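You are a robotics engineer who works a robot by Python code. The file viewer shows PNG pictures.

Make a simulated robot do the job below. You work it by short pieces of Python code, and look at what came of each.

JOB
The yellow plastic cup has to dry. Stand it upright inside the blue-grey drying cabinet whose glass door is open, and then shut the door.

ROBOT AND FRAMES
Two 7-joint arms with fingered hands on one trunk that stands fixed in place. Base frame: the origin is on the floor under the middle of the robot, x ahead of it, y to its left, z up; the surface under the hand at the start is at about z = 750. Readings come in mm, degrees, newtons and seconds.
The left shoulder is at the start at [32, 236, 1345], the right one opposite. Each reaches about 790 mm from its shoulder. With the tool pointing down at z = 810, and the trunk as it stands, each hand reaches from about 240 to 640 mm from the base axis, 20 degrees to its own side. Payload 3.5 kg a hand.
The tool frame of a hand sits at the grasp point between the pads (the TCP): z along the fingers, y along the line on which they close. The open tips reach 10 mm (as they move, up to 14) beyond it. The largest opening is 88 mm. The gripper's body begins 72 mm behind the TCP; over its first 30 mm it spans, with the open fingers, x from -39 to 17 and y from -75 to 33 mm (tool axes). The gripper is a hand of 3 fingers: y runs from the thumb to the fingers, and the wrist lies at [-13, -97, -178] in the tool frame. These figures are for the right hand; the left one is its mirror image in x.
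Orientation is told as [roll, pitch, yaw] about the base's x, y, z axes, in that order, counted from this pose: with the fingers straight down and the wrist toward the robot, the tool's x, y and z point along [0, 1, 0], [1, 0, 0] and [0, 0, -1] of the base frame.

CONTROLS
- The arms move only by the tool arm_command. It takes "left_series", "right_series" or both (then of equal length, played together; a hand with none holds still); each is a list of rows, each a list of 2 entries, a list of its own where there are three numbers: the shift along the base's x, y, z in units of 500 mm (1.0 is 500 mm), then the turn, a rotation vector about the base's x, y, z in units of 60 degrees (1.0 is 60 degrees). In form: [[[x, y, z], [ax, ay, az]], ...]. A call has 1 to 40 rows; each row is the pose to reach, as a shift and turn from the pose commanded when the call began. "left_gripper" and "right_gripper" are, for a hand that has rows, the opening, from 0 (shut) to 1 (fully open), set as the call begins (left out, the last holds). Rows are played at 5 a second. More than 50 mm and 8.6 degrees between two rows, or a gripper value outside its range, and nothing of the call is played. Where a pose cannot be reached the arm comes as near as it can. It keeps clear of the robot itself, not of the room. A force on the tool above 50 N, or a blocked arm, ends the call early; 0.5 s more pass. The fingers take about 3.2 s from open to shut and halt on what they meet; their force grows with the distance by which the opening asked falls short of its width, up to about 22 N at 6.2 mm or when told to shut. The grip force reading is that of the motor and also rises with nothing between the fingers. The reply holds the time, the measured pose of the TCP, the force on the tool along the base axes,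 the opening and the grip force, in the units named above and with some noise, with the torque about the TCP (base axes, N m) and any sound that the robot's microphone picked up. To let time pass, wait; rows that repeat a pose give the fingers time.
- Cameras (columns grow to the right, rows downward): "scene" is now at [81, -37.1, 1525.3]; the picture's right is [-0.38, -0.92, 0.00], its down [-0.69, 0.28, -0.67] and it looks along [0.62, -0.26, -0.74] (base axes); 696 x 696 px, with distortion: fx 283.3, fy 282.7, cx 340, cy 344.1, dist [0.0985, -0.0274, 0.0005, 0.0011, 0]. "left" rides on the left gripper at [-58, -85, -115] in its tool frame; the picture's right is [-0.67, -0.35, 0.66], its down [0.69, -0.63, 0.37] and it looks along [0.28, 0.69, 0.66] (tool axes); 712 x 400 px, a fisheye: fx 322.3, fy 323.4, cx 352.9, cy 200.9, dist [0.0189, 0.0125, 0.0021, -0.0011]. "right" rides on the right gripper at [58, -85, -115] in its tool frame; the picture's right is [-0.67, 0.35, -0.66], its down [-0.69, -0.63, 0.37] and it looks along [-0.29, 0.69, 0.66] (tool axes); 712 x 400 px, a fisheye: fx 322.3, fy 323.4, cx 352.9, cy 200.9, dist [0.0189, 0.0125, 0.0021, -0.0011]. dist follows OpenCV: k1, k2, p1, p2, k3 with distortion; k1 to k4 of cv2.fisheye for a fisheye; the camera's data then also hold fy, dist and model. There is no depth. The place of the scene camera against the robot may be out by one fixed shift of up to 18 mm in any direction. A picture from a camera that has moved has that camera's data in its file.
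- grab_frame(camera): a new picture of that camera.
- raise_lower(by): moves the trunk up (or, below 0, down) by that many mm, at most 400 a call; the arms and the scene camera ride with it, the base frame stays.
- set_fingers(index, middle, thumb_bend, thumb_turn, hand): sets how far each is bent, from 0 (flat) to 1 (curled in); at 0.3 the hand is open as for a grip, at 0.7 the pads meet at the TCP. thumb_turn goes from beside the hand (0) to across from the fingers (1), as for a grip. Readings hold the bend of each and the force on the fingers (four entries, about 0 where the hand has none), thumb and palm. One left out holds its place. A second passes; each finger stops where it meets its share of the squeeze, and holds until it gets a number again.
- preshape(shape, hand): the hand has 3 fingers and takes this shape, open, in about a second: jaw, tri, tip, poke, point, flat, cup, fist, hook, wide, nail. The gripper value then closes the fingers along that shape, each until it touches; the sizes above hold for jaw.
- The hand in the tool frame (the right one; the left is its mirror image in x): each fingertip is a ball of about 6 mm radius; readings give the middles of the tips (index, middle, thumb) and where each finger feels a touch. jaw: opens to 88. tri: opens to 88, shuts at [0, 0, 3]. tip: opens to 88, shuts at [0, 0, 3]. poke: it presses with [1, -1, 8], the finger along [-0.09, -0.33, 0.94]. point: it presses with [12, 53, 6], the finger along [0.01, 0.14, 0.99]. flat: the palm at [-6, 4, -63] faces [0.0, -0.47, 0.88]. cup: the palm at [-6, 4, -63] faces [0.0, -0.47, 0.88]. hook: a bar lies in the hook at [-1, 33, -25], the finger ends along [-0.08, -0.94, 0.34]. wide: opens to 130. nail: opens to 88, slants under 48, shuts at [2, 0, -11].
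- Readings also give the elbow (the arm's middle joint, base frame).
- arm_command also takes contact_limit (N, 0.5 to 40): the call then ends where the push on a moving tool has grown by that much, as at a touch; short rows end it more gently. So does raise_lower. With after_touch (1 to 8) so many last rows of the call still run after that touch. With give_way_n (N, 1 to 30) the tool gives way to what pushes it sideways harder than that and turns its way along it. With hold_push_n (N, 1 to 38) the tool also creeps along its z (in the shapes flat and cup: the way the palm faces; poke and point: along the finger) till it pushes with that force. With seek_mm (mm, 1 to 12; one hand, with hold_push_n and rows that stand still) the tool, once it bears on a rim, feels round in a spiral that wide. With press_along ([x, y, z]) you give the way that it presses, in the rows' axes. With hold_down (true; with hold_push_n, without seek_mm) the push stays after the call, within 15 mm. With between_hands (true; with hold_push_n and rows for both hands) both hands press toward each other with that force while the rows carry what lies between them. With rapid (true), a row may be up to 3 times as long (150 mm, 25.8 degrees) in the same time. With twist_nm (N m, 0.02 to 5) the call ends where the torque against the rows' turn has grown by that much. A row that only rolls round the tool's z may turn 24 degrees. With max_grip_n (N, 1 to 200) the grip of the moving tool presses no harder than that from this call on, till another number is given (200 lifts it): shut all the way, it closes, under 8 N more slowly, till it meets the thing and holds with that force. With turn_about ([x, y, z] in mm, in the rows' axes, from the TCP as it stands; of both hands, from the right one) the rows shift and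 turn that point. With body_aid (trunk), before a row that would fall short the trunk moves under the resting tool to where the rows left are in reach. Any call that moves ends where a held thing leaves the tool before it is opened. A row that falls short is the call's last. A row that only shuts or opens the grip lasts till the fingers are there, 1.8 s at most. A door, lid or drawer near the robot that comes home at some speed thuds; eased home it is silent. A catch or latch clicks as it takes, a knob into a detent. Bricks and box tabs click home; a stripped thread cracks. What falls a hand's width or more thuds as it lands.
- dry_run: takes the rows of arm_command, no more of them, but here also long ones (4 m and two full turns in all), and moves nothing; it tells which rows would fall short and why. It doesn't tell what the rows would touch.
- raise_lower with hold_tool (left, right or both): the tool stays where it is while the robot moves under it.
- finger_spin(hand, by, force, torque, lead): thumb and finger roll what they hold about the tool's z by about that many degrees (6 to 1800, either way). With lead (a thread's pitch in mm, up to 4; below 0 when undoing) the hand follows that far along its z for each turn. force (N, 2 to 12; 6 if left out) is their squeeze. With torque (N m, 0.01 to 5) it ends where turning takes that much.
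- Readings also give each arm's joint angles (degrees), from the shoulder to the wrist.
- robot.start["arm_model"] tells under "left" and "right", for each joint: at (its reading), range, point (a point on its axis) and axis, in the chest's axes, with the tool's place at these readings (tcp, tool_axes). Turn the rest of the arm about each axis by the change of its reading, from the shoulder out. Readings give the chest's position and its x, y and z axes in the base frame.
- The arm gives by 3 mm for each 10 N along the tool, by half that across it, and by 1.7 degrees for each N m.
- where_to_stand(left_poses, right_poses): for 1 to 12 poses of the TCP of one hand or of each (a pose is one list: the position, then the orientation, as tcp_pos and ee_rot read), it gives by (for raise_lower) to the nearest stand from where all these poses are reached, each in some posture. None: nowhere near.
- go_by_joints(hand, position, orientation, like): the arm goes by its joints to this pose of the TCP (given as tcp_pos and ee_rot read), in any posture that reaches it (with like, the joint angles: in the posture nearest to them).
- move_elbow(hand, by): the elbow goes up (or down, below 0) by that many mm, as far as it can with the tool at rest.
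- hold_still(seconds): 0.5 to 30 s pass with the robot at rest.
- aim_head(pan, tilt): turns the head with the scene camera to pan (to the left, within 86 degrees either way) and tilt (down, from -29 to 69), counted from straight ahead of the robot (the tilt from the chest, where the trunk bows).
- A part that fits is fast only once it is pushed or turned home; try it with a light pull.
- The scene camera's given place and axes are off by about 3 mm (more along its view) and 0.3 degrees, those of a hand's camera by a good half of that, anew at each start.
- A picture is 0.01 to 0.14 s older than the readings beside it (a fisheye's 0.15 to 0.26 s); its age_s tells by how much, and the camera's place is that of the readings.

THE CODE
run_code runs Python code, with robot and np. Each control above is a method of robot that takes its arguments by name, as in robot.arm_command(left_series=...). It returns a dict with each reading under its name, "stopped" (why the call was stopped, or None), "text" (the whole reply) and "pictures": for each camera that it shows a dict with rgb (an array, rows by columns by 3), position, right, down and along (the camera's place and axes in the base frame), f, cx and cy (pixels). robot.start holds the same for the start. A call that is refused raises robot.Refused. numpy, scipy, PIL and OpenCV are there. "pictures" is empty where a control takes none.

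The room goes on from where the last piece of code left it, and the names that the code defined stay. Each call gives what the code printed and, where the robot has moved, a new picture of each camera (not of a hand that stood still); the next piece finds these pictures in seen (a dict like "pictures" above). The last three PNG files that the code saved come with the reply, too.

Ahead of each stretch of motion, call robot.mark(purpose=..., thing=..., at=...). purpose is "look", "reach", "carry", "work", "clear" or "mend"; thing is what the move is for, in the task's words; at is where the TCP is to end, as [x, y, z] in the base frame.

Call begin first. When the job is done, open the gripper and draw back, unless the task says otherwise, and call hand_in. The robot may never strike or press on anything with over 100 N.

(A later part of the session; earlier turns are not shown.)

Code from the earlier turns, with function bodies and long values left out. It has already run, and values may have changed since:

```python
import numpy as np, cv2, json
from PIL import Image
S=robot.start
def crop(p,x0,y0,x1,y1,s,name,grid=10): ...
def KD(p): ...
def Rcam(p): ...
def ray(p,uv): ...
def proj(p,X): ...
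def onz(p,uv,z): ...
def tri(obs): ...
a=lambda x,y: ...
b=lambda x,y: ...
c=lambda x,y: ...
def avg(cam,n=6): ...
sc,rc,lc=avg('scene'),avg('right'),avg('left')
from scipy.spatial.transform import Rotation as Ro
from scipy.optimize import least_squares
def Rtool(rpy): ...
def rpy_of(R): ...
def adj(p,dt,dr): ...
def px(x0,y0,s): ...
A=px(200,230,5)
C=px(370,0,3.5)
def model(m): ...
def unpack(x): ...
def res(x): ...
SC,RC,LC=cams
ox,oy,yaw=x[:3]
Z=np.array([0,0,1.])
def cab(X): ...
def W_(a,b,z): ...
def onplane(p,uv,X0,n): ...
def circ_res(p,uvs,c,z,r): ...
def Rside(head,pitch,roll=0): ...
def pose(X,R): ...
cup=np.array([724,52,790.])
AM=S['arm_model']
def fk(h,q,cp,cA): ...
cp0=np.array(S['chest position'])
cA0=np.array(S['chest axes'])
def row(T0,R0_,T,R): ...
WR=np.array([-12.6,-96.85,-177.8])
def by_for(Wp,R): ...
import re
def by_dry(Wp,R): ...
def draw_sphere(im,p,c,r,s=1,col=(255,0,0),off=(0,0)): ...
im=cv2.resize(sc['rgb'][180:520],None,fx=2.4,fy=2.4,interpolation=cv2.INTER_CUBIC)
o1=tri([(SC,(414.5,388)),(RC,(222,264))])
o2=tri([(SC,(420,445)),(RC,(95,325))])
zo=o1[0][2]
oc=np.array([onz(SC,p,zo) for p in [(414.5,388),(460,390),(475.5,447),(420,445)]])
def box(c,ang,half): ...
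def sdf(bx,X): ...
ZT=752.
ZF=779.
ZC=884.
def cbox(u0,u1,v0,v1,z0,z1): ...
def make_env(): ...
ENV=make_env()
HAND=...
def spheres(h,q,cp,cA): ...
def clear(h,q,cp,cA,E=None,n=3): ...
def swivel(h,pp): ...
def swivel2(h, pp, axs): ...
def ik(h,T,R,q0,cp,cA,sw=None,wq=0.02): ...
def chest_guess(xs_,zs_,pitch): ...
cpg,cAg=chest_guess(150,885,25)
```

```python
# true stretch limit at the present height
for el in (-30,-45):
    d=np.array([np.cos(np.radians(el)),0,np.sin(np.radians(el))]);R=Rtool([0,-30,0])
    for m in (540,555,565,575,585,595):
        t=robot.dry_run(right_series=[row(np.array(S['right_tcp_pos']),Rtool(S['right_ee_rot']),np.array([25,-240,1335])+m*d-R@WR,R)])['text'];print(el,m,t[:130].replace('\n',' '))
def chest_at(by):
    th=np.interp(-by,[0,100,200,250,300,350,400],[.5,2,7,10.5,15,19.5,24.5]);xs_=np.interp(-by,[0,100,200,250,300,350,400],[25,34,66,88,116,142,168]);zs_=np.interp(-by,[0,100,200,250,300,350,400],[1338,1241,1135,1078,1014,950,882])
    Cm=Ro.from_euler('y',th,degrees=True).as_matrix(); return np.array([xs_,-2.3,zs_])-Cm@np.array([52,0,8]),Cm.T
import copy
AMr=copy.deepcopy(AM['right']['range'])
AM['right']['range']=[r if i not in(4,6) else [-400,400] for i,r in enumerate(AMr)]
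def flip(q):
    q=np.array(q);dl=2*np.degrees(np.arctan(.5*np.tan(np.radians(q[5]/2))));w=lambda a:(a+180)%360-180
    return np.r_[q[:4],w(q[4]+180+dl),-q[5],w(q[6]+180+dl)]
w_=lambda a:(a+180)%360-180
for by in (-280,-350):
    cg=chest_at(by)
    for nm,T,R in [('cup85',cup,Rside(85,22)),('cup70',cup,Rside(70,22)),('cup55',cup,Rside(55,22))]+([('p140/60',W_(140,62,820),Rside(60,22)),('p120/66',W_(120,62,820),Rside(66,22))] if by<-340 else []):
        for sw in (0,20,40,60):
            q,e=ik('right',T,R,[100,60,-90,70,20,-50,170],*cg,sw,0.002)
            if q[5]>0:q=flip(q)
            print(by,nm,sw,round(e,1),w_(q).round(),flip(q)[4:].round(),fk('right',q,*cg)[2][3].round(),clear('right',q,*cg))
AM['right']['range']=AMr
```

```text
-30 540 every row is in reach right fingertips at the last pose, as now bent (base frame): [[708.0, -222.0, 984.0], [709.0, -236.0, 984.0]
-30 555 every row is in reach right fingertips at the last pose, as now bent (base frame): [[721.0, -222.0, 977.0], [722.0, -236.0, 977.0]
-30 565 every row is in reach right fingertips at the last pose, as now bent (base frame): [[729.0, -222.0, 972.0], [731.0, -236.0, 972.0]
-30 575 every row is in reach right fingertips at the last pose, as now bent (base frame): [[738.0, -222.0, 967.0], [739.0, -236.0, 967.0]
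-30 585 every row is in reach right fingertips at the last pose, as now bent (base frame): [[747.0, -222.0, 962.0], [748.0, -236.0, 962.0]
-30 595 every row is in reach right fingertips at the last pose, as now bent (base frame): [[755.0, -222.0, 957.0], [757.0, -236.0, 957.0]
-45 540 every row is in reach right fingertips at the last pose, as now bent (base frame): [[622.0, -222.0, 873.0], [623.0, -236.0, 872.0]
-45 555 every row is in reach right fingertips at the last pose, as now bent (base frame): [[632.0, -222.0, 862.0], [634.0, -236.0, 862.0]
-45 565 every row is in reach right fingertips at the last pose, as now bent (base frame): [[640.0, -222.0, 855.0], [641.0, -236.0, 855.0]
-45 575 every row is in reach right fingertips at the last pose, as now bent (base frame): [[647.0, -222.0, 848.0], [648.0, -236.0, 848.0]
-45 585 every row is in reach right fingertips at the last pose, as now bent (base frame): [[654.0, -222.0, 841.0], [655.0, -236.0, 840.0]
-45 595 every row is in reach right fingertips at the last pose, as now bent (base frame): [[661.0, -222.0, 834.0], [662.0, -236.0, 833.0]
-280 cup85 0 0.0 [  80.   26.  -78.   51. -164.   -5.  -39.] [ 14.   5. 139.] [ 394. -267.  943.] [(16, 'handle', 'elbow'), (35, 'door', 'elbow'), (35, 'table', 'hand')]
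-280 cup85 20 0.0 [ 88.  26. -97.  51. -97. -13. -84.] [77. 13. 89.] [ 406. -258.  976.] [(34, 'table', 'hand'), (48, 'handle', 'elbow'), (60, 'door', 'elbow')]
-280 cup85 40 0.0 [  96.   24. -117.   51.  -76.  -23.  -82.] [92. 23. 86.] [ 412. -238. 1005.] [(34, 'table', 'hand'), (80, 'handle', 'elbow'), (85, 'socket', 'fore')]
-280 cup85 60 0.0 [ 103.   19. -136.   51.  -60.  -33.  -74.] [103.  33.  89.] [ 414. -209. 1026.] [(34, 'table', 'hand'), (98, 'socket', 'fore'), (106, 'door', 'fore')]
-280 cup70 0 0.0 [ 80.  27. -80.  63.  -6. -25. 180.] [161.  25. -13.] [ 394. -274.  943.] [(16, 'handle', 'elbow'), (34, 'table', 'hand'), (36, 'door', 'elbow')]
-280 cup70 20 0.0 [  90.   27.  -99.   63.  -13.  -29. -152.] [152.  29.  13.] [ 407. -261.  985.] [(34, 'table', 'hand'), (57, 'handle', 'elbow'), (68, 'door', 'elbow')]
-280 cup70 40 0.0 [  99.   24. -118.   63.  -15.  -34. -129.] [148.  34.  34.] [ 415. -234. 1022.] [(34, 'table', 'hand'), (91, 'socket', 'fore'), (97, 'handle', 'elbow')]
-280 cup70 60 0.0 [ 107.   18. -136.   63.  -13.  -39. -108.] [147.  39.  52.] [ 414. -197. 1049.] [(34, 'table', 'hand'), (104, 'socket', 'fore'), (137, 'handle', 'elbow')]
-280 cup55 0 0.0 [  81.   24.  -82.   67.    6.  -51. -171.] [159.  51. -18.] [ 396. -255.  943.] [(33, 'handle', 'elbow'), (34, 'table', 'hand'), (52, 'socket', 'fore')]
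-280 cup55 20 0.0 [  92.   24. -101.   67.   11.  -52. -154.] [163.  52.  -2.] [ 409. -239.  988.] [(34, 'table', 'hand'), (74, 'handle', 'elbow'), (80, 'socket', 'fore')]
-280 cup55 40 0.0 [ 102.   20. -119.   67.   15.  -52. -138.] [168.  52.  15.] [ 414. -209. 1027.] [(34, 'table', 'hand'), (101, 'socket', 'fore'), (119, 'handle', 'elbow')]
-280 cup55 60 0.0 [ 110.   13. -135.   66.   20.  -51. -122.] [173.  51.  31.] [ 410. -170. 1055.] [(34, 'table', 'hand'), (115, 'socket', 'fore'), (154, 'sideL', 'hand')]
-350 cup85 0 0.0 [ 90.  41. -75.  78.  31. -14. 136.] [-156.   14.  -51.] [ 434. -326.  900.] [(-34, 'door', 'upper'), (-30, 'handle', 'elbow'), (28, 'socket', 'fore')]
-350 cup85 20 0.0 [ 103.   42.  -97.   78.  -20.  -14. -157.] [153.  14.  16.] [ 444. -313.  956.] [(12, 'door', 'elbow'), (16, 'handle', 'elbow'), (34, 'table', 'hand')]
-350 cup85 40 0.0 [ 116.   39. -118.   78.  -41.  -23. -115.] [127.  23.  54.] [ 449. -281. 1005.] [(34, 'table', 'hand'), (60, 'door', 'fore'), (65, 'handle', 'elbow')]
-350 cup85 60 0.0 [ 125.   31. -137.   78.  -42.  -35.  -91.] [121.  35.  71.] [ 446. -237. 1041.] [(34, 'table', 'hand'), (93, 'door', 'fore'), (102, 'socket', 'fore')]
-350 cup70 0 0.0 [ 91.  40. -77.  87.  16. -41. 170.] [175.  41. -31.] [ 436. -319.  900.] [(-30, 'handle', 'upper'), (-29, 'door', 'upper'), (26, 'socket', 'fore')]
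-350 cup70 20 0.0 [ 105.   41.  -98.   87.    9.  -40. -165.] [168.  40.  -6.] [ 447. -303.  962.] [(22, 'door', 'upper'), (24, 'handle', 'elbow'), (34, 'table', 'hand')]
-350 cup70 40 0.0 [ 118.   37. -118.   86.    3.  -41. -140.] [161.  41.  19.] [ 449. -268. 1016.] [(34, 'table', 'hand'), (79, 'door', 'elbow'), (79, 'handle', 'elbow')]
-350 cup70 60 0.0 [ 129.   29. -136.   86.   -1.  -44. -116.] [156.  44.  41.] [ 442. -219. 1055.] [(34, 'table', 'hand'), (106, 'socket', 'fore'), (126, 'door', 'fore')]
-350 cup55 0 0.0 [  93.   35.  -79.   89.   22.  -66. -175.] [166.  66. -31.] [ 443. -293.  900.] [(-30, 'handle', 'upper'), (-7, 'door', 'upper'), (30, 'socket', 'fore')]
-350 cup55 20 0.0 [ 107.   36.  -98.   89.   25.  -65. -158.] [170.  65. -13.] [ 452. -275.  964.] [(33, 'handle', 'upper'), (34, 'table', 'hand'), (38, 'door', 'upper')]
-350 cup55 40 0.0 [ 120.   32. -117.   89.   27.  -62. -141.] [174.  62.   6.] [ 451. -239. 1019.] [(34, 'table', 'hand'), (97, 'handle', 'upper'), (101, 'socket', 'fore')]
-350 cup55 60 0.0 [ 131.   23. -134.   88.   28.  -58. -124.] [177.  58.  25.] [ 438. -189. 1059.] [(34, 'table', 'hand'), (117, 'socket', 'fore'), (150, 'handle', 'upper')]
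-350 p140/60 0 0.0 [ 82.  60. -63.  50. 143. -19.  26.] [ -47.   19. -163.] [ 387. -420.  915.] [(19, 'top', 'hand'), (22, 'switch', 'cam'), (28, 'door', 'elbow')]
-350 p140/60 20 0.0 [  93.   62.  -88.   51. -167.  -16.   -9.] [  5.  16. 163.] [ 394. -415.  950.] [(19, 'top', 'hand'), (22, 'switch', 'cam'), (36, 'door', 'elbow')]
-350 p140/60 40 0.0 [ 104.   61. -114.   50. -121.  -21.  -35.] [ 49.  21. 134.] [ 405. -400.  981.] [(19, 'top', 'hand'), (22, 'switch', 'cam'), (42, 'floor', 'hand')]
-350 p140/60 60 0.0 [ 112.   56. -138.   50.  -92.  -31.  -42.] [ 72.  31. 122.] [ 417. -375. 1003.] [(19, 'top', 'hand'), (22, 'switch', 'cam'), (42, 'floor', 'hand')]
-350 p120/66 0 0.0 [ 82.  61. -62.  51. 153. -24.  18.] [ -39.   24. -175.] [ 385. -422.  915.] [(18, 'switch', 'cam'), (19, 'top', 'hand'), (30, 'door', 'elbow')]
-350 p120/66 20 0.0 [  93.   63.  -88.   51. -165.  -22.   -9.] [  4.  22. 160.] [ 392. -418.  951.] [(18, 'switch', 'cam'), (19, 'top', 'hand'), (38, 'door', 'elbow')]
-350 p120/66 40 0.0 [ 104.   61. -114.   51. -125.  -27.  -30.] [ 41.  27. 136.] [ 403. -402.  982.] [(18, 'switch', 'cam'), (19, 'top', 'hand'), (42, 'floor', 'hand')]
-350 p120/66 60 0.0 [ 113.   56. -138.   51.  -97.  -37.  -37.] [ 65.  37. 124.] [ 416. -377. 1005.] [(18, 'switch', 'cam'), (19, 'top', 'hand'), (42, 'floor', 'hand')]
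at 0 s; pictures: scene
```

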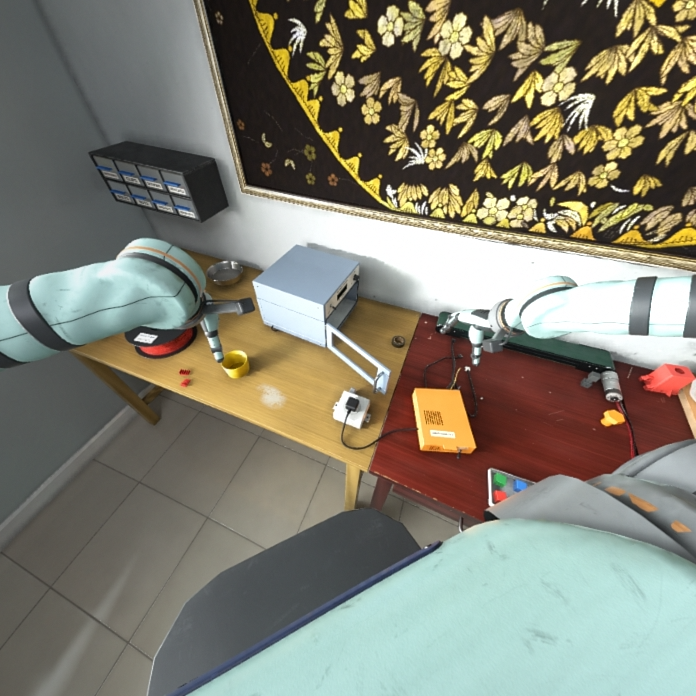

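```python
qr0=np.array(S['right_joint angles']);ql0=np.array(S['left_joint angles'])
def track(h,q,path,cg_list,every=1,E=None):
    for i,((T,R),cg) in enumerate(zip(path,cg_list)):
        q,e=ik(h,T,R,q,*cg,None,0.05)
        if i%every==0 or i==len(path)-1:
            pp,axs=fk(h,q,*cg)[2:];print(i,np.round(T),q.round(),round(e,1),'sw',round(swivel2(h,pp,axs)),pp[3].round(),clear(h,q,*cg,E=E,n=2))
    return q
Rg=Rside(76,22)
for nm,Tst,ride in (('hold',np.array([620,-130,1010.]),0),('ride',np.array([670,-90,1290.]),1)):
    print(nm)
    q,e=ik('right',Tst,Rg,[70,40,-110,60,100,35,80],cp0,cA0,50,0.002);print(q.round(),e)
    for t in np.linspace(0,1,6):
        qq=qr0*(1-t)+q*t;T,R,pp,axs=fk('right',qq,cp0,cA0);print('   ',T.round(),R[:,2],pp[3].round())
    bys=np.linspace(0,-350,15)
    q=track('right',q,[(Tst+Z*b_*ride,Rg) for b_ in bys],[chest_at(b_) for b_ in bys],4)
    T1=Tst-Z*350*ride
    q=track('right',q,[(T1*(1-t)+cup*t,Rg) for t in np.linspace(0,1,13)],[chest_at(-350)]*13,4)
TL=np.array([500,350,1175.]);RL=Rtool([0,0,-25])
q=track('left',ql0,[(np.array(S['left_tcp_pos'])*(1-t)+TL*t,Rtool([0,0,-25*t])) for t in np.linspace(0,1,13)],[(cp0,cA0)]*13,6)
q=track('left',q,[(TL+Z*b_,RL) for b_ in bys],[chest_at(b_) for b_ in bys],4)
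im=sc['rgb'].copy()
for c_,r_,_ in spheres('left',q,*chest_at(-350)): draw_sphere(im,SC,c_,r_)
Image.fromarray(im).save('a.png')
```

```text
hold
[  76.   37. -125.   62.   94.   41.   74.] 2.146911999411917e-05
    [ 351. -436. 1061.] [ 0.  0. -1.] [  21. -538. 1381.]
    [ 383. -408. 1006.] [ 0.09  0.45 -0.89] [  32. -542. 1308.]
    [ 431. -336.  959.] [ 0.18  0.74 -0.65] [  86. -523. 1246.]
    [ 483. -249.  933.] [ 0.21  0.87 -0.46] [ 167. -481. 1217.]
    [ 542. -178.  941.] [ 0.21  0.9  -0.38] [ 249. -417. 1231.]
    [ 620. -130. 1010.] [ 0.22  0.9  -0.37] [ 311. -340. 1283.]
0 [ 620. -130. 1010.] [  76.   36. -125.   61.   93.   41.   75.] 0.0 sw 50 [ 308. -337. 1282.] [(97, 'top', 'hand'), (131, 'switch', 'hand')]
4 [ 620. -130. 1010.] [  90.   49. -125.   81.  104.   35.   67.] 0.0 sw 48 [ 310. -371. 1270.] [(97, 'top', 'hand'), (131, 'switch', 'hand')]
8 [ 620. -130. 1010.] [ 112.   62. -129.   99.  117.   29.   59.] 0.0 sw 45 [ 306. -400. 1249.] [(97, 'top', 'hand'), (131, 'switch', 'hand')]
12 [ 620. -130. 1010.] [ 147.   74. -141.  114.  134.   19.   54.] 0.0 sw 42 [ 286. -421. 1208.] [(97, 'top', 'hand'), (131, 'switch', 'hand')]
14 [ 620. -130. 1010.] [ 167.   79. -147.  117.  159.    9.   37.] 0.3 sw 37 [ 271. -433. 1166.] [(97, 'top', 'hand'), (131, 'switch', 'hand')]
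0 [ 620. -130. 1010.] [ 167.   79. -147.  118.  160.    9.   36.] 0.0 sw 37 [ 270. -433. 1166.] [(97, 'top', 'hand'), (131, 'switch', 'hand')]
4 [655. -69. 937.] [ 147.   66. -135.  113.  153.   25.   36.] 0.0 sw 44 [ 349. -384. 1144.] [(90, 'top', 'hand'), (92, 'door', 'wrist')]
8 [689.  -9. 863.] [ 133.   51. -130.  102.  149.   34.   37.] 0.0 sw 48 [ 411. -322. 1099.] [(91, 'door', 'fore'), (97, 'socket', 'wrist')]
12 [724.  52. 790.] [ 122.   35. -126.   84.  148.   36.   38.] 0.0 sw 48 [ 448. -257. 1030.] [(34, 'table', 'hand'), (91, 'door', 'fore')]
ride
[ 111.   47. -128.   74.   90.   17.  106.] 0.00032341565780391227
    [ 351. -436. 1061.] [ 0.  0. -1.] [  21. -538. 1381.]
    [ 412. -393. 1046.] [ 0.13  0.43 -0.89] [  47. -541. 1320.]
    [ 486. -306. 1052.] [ 0.18  0.74 -0.65] [ 120. -523. 1284.]
    [ 554. -207. 1086.] [ 0.16  0.88 -0.45] [ 210. -478. 1298.]
    [ 614. -130. 1156.] [ 0.15  0.91 -0.38] [ 280. -411. 1366.]
    [ 670.  -90. 1290.] [ 0.22  0.9  -0.37] [ 296. -331. 1468.]
0 [ 670.  -90. 1290.] [ 111.   46. -129.   73.   89.   18.  108.] 0.0 sw 51 [ 294. -328. 1468.] [(344, 'top', 'hand'), (377, 'switch', 'hand')]
4 [ 670.  -90. 1190.] [ 112.   48. -128.   77.   95.   17.  100.] 0.0 sw 49 [ 300. -336. 1373.] [(248, 'top', 'hand'), (283, 'switch', 'hand')]
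8 [ 670.  -90. 1090.] [ 124.   52. -135.   88.  111.   22.   84.] 0.0 sw 53 [ 317. -342. 1296.] [(156, 'top', 'hand'), (194, 'switch', 'hand')]
12 [670. -90. 990.] [ 143.   57. -145.  102.  123.   27.   71.] 0.0 sw 56 [ 337. -349. 1216.] [(80, 'top', 'hand'), (120, 'sideL', 'hand')]
14 [670. -90. 940.] [ 153.   61. -147.  109.  130.   27.   63.] 0.0 sw 53 [ 345. -363. 1165.] [(64, 'top', 'hand'), (78, 'door', 'wrist')]
0 [670. -90. 940.] [ 153.   61. -147.  109.  130.   26.   63.] 0.0 sw 53 [ 345. -363. 1165.] [(64, 'top', 'hand'), (78, 'door', 'wrist')]
4 [688. -43. 890.] [ 145.   49. -145.  104.  135.   36.   59.] 0.0 sw 60 [ 388. -309. 1144.] [(75, 'door', 'wrist'), (88, 'top', 'hand')]
8 [706.   5. 840.] [ 137.   38. -143.   95.  139.   41.   57.] 0.0 sw 64 [ 421. -259. 1107.] [(84, 'table', 'hand'), (96, 'socket', 'wrist')]
12 [724.  52. 790.] [ 130.   27. -141.   83.  143.   41.   57.] 0.0 sw 65 [ 441. -213. 1058.] [(34, 'table', 'hand'), (107, 'socket', 'fore')]
0 [ 466.   28. 1157.] [  78.   37.  -67.  109.   85. -111.  120.] 0.0 sw -6 [ 322.  323. 1317.] [(421, 'top', 'hand'), (439, 'socket', 'hand')]
6 [ 483.  189. 1166.] [ 62.  65. -53. 116.  83. -86.  78.] 0.0 sw -7 [ 234.  461. 1315.] [(475, 'table', 'hand'), (514, 'top', 'hand')]
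12 [ 500.  350. 1175.] [ 48.  81. -40. 100. 105. -67.  23.] 0.0 sw -4 [ 153.  514. 1332.] [(515, 'table', 'hand'), (612, 'top', 'hand')]
0 [ 500.  350. 1175.] [ 48.  81. -41.  99. 105. -67.  22.] 0.0 sw -4 [ 153.  512. 1331.] [(515, 'table', 'hand'), (612, 'top', 'hand')]
4 [ 500.  350. 1075.] [ 47.  82. -39. 101. 105. -66.  23.] 0.0 sw -3 [ 154.  516. 1237.] [(425, 'table', 'hand'), (574, 'top', 'hand')]
8 [500. 350. 975.] [ 45.  91. -35. 109. 106. -62.  24.] 0.0 sw 2 [ 158.  526. 1153.] [(341, 'table', 'hand'), (545, 'socket', 'hand')]
12 [500. 350. 875.] [ 42. 109. -30. 119. 112. -48.  21.] 0.0 sw 17 [ 162.  523. 1104.] [(267, 'table', 'hand'), (501, 'socket', 'upper')]
14 [500. 350. 825.] [ 46. 122. -35. 124. 119. -38.  14.] 0.0 sw 28 [ 164.  504. 1092.] [(236, 'table', 'hand'), (464, 'socket', 'upper')]
at 0 s; pictures: a.png
```

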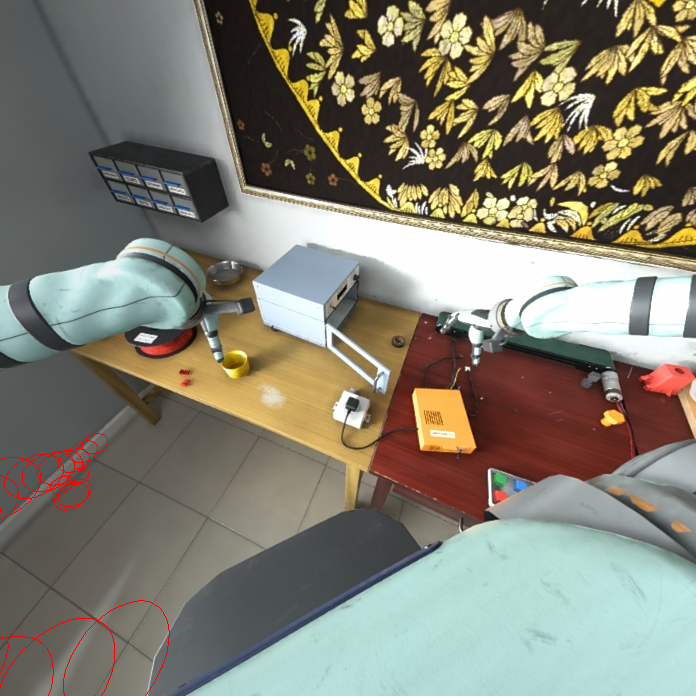

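```python
from scipy.interpolate import PchipInterpolator, CubicSpline
LAST=dict(S)
def upd(r):
    for k,v in r.items():
        if k not in('pictures',): LAST[k]=v
    return r
def cur(h): return np.array(LAST[h+'_tcp_pos'],float),Rtool(LAST[h+'_ee_rot'])
def chest(): return np.array(LAST['chest position'],float),np.array(LAST['chest axes'],float)
def show(h='right'):
    print('stopped',LAST['stopped'],'t',LAST['clock'])
    for k in ('tcp_pos','ee_rot','contact_force','gripper_width','finger_force','finger forces','fingertips','joint angles','elbow'): print(' ',k,LAST[h+'_'+k])
    q=LAST[h+'_joint angles'];T,R,pp,axs=fk(h,q,*chest())
    print('  chest',LAST['chest position'],'pitch',np.degrees(np.arcsin(-chest()[1][0][2])).round(1),'travel',LAST['trunk travel left (down, up)'],'fk',T,'sw',round(swivel2(h,pp,axs)),clear(h,q,*chest()))
def path(T0,R0_,wps,vmax=42,wmax=7.5,nmin=3):
    Ts=np.array([T0]+[w[0] for w in wps],float);rv=np.array([np.zeros(3)]+[np.degrees(Ro.from_matrix(w[1]@R0_.T).as_rotvec()) for w in wps])
    seg=np.maximum(np.linalg.norm(np.diff(Ts,axis=0),axis=1)/vmax,np.linalg.norm(np.diff(rv,axis=0),axis=1)/wmax);s=np.r_[0,np.cumsum(np.maximum(seg,1e-3))]
    f=PchipInterpolator(s,np.c_[Ts,rv])
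    n=max(nmin,int(np.ceil(s[-1])))
    while True:
        k=np.arange(n);w=np.minimum(1,np.minimum((k+.8)/3,(n-k-.4)/3));P=f(np.r_[0,np.cumsum(w)]/w.sum()*s[-1])
        d=np.diff(P,axis=0)
        if np.linalg.norm(d[:,:3],axis=1).max()<=vmax*1.1 and np.linalg.norm(d[:,3:],axis=1).max()<=wmax*1.1: break
        n+=1
    return [(p[:3],Ro.from_rotvec(np.radians(p[3:])).as_matrix()@R0_) for p in P[1:]]
CMD={h:cur(h) for h in('left','right')}
def rows_of(h,pth): return [row(*CMD[h],T,R) for T,R in pth]
def play(h,pth,grip=None,**kw):
    a={h+'_series':rows_of(h,pth)}
    if grip is not None: a[h+'_gripper']=grip
    r=upd(robot.arm_command(**a,**kw))
    CMD[h]=pth[-1] if r['stopped'] is None else cur(h)
    return r
TL=np.array([510,350,1190.])
robot.mark(purpose='clear',thing='left hand, out of the way to the yellow plastic cup',at=TL.tolist())
r=play('left',path(*CMD['left'],[(TL,RL)]));show('left')
LC1=r['pictures'].get('left')
Tst=np.array([675,-40,1265.])
qst,e=ik('right',Tst,Rg,[100,40,-120,60,100,25,90],*chest(),44,0.002);print(qst.round(),e)
if r['stopped'] is None and e<1:
    robot.mark(purpose='reach',thing='yellow plastic cup',at=Tst.tolist())
    r=upd(robot.go_by_joints(hand='right',position=Tst.tolist(),orientation=rpy_of(Rg).tolist(),like=qst.tolist()));CMD['right']=(Tst,Rg);show()
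```

```text
stopped None t 2.6
  tcp_pos [510.6, 350.6, 1188.6]
  ee_rot [0.1, -0.2, -25.0]
  contact_force [-0.1, 0.5, 0.6]
  gripper_width 87.5
  finger_force 0.1
  finger forces [0.1, 0.0, 0.0, 0.0, 0.0, 0.0]
  fingertips [[-4.6, 48.6, 1.8], [9.1, 50.0, 3.4], [0.3, -50.5, 1.2]]
  joint angles [51.1, 80.5, -41.3, 97.4, 107.4, -69.5, 22.4]
  elbow [158.5, 511.3, 1336.9]
  chest [-26.3, 0.1, 1328.8] pitch 0.5 travel [-403.0, 52.0] fk [ 507.19  352.5  1191.1 ] sw -5 [(529, 'table', 'hand'), (618, 'top', 'hand'), (647, 'sideL', 'hand')]
[ 105.   41. -120.   71.  109.   12.   86.] 0.00019438202156624008
stopped None t 6.8
  tcp_pos [675.3, -38.9, 1264.5]
  ee_rot [68.2, 0.2, -14.0]
  contact_force [-0.7, -0.1, -1.0]
  gripper_width 87.7
  finger_force 0.2
  finger forces [0.0, 0.1, 0.1, 0.0, 0.1, 0.1]
  fingertips [[4.8, 48.4, 1.8], [-8.7, 49.8, 2.9], [0.0, -49.3, 0.4]]
  joint angles [105.3, 41.9, -119.6, 72.2, 113.4, 12.1, 81.8]
  elbow [310.6, -310.9, 1442.5]
  chest [-23.9, 1.8, 1328.9] pitch 0.6 travel [-403.0, 52.0] fk [ 672.89  -37.23 1265.95] sw 44 [(332, 'top', 'hand'), (372, 'switch', 'hand'), (386, 'sideL', 'hand')]
at 7 s; pictures: scene, right, left
```

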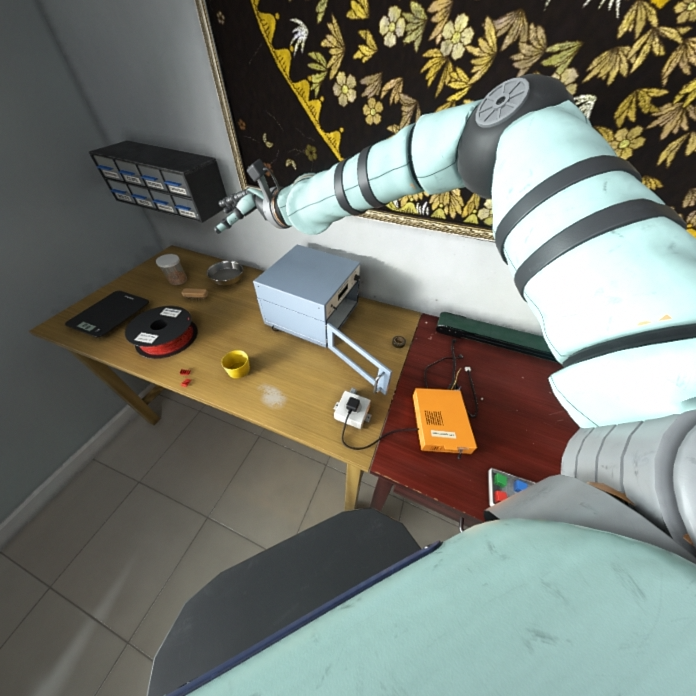

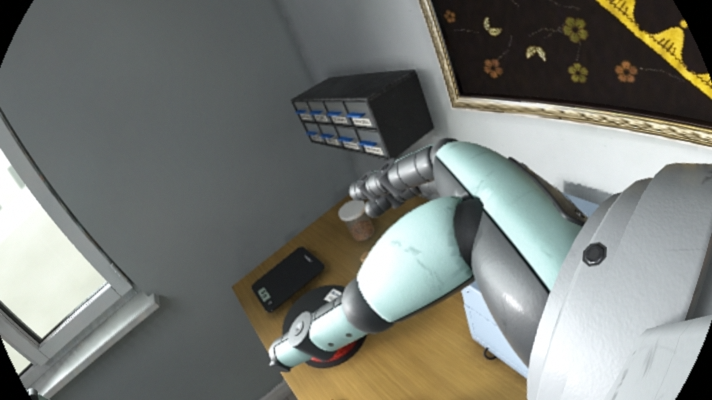

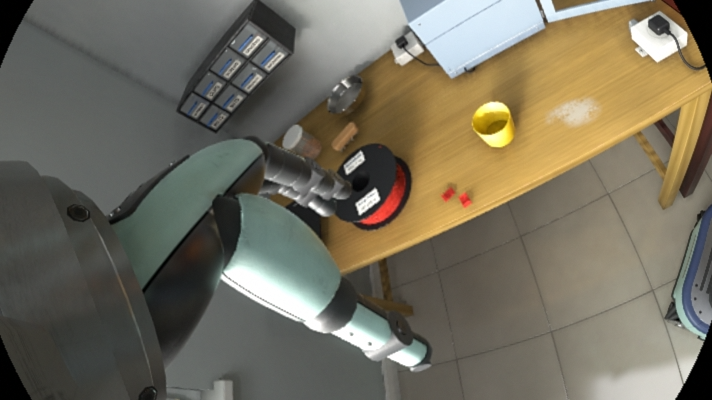

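```python
lc1=avg('left');sc1=avg('scene')
crop(lc1,460,90,530,160,14,'a.png',5)
crop(lc1,390,0,712,140,4.5,'b.png',10)
robot.mark(purpose='reach',thing='yellow plastic cup',at=(Tst-250*Z).tolist())
r=upd(robot.raise_lower(by=-250));show();show('left');print(LAST['head pan, tilt'])
```

```text
stopped None t 10.5
  tcp_pos [672.8, -39.7, 1017.2]
  ee_rot [68.1, 0.1, -14.0]
  contact_force [-0.4, 0.5, -0.7]
  gripper_width 87.7
  finger_force 0.1
  finger forces [0.0, 0.1, 0.0, 0.1, 0.0, 0.0]
  fingertips [[4.8, 48.4, 1.8], [-8.7, 49.8, 2.9], [0.0, -49.3, 0.4]]
  joint angles [130.5, 53.4, -129.2, 96.1, 144.0, 22.7, 48.6]
  elbow [348.3, -339.8, 1226.8]
  chest [44.4, 1.5, 1070.6] pitch 13.9 travel [-153.0, 302.0] fk [ 670.94  -37.21 1018.87] sw 47 [(129, 'top', 'hand'), (167, 'sideL', 'hand'), (172, 'door', 'wrist')]
stopped None t 10.5
  tcp_pos [509.1, 351.3, 942.1]
  ee_rot [0.0, -0.2, -25.0]
  contact_force [-0.1, -0.3, 0.1]
  gripper_width 87.5
  finger_force 0.0
  finger forces [0.1, 0.0, 0.1, 0.0, 0.0, 0.0]
  fingertips [[-4.6, 48.6, 1.8], [9.1, 50.0, 3.4], [0.3, -50.5, 1.2]]
  joint angles [44.7, 100.1, -26.1, 113.3, 112.5, -60.8, 24.4]
  elbow [167.6, 526.8, 1119.2]
  chest [44.4, 1.5, 1070.6] pitch 13.9 travel [-153.0, 302.0] fk [507.04 353.7  942.94] sw 7 [(314, 'table', 'hand'), (535, 'socket', 'upper'), (545, 'top', 'hand')]
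[-22.5, 47.5]
at 11 s; pictures: scene, right, left, a.png, b.png
```

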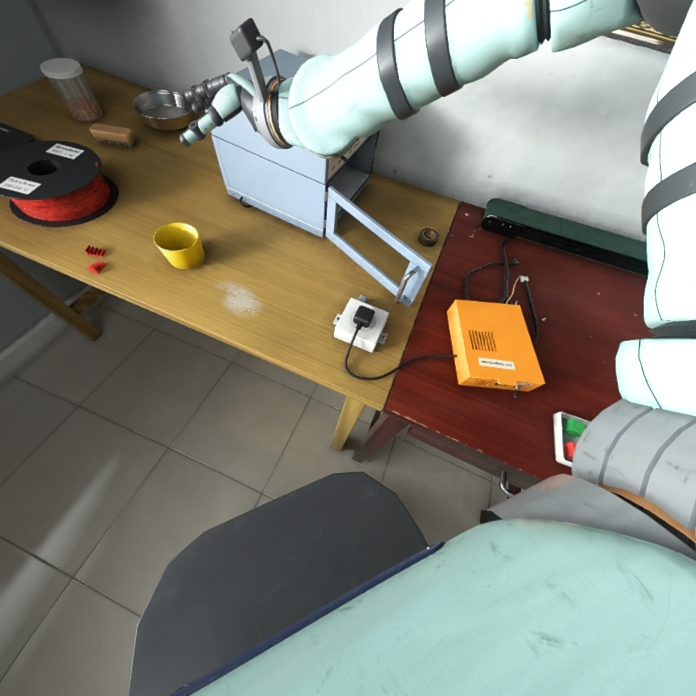

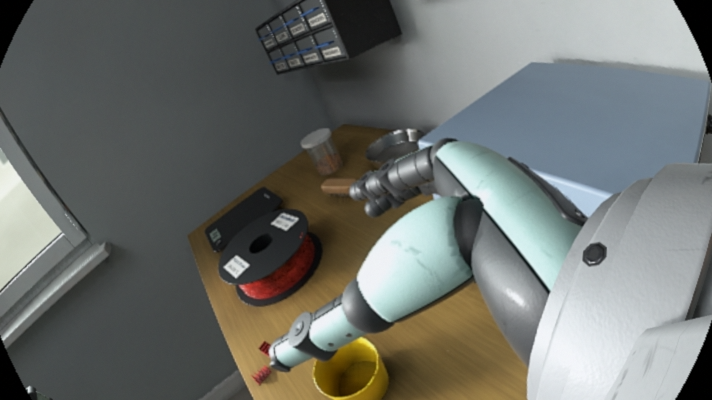

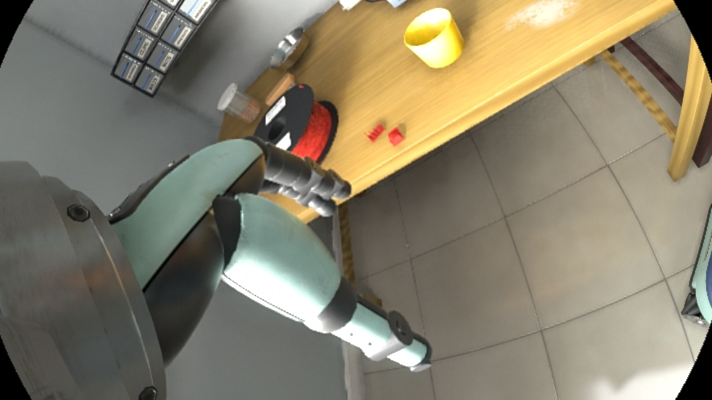

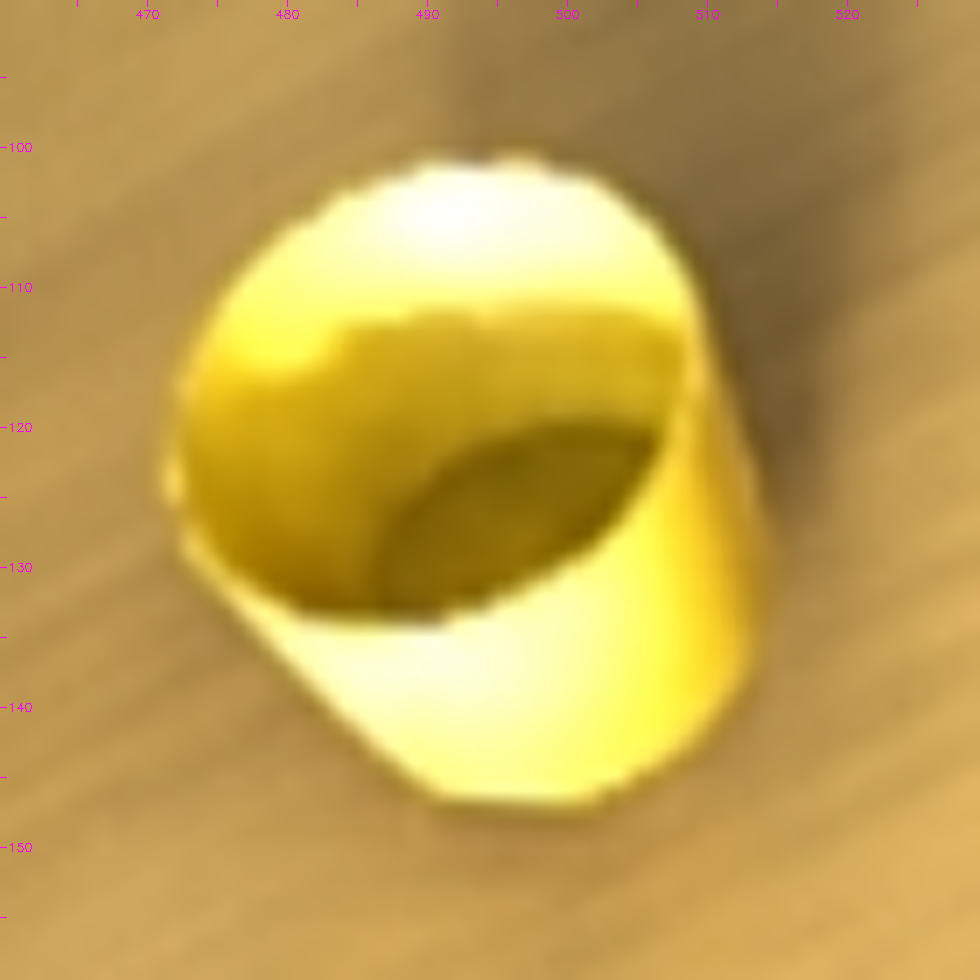

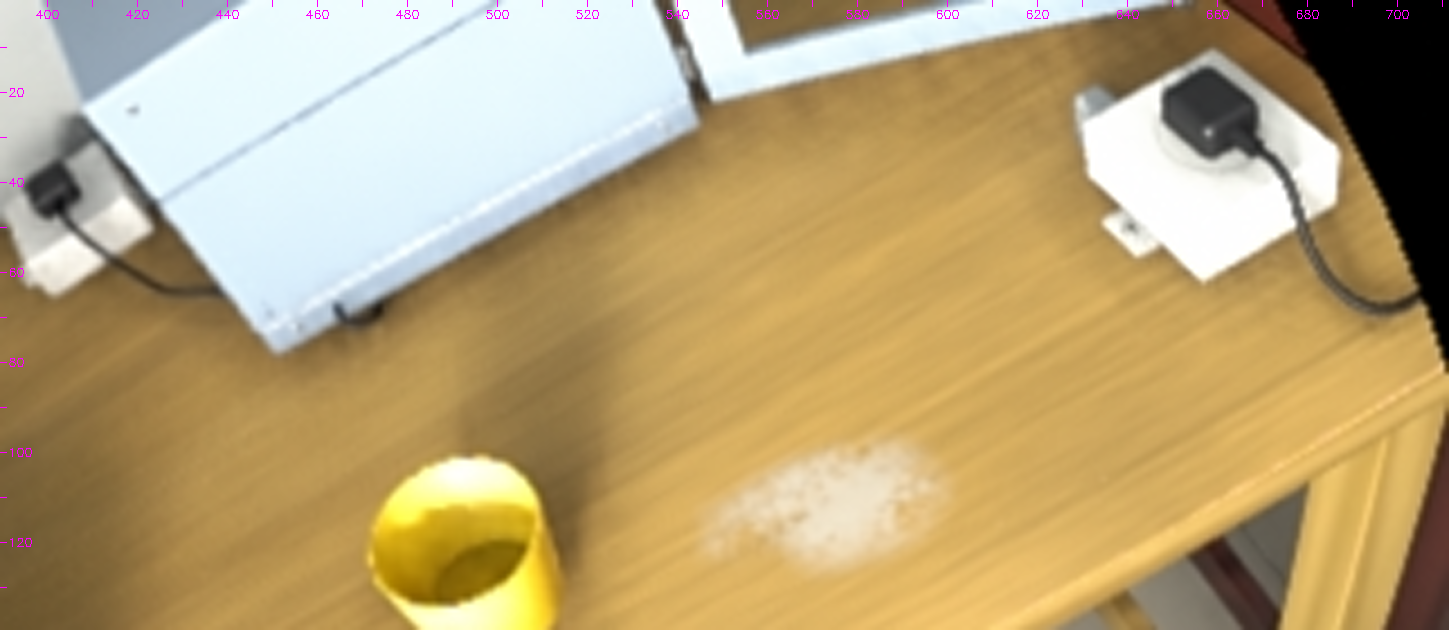

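```python
CMD={h:(CMD[h][0]-250*Z,CMD[h][1]) for h in CMD}
sc2,rc2,lc2=avg('scene'),avg('right'),avg('left');ST2=dict(LAST)
crop(lc2,398,0,473,75,13,'a.png',5)
crop(rc2,305,325,400,400,11,'b.png',5)
crop(sc2,140,120,450,330,5,'c.png',10)
```

```text
at 11 s; pictures: a.png, b.png, c.png
```

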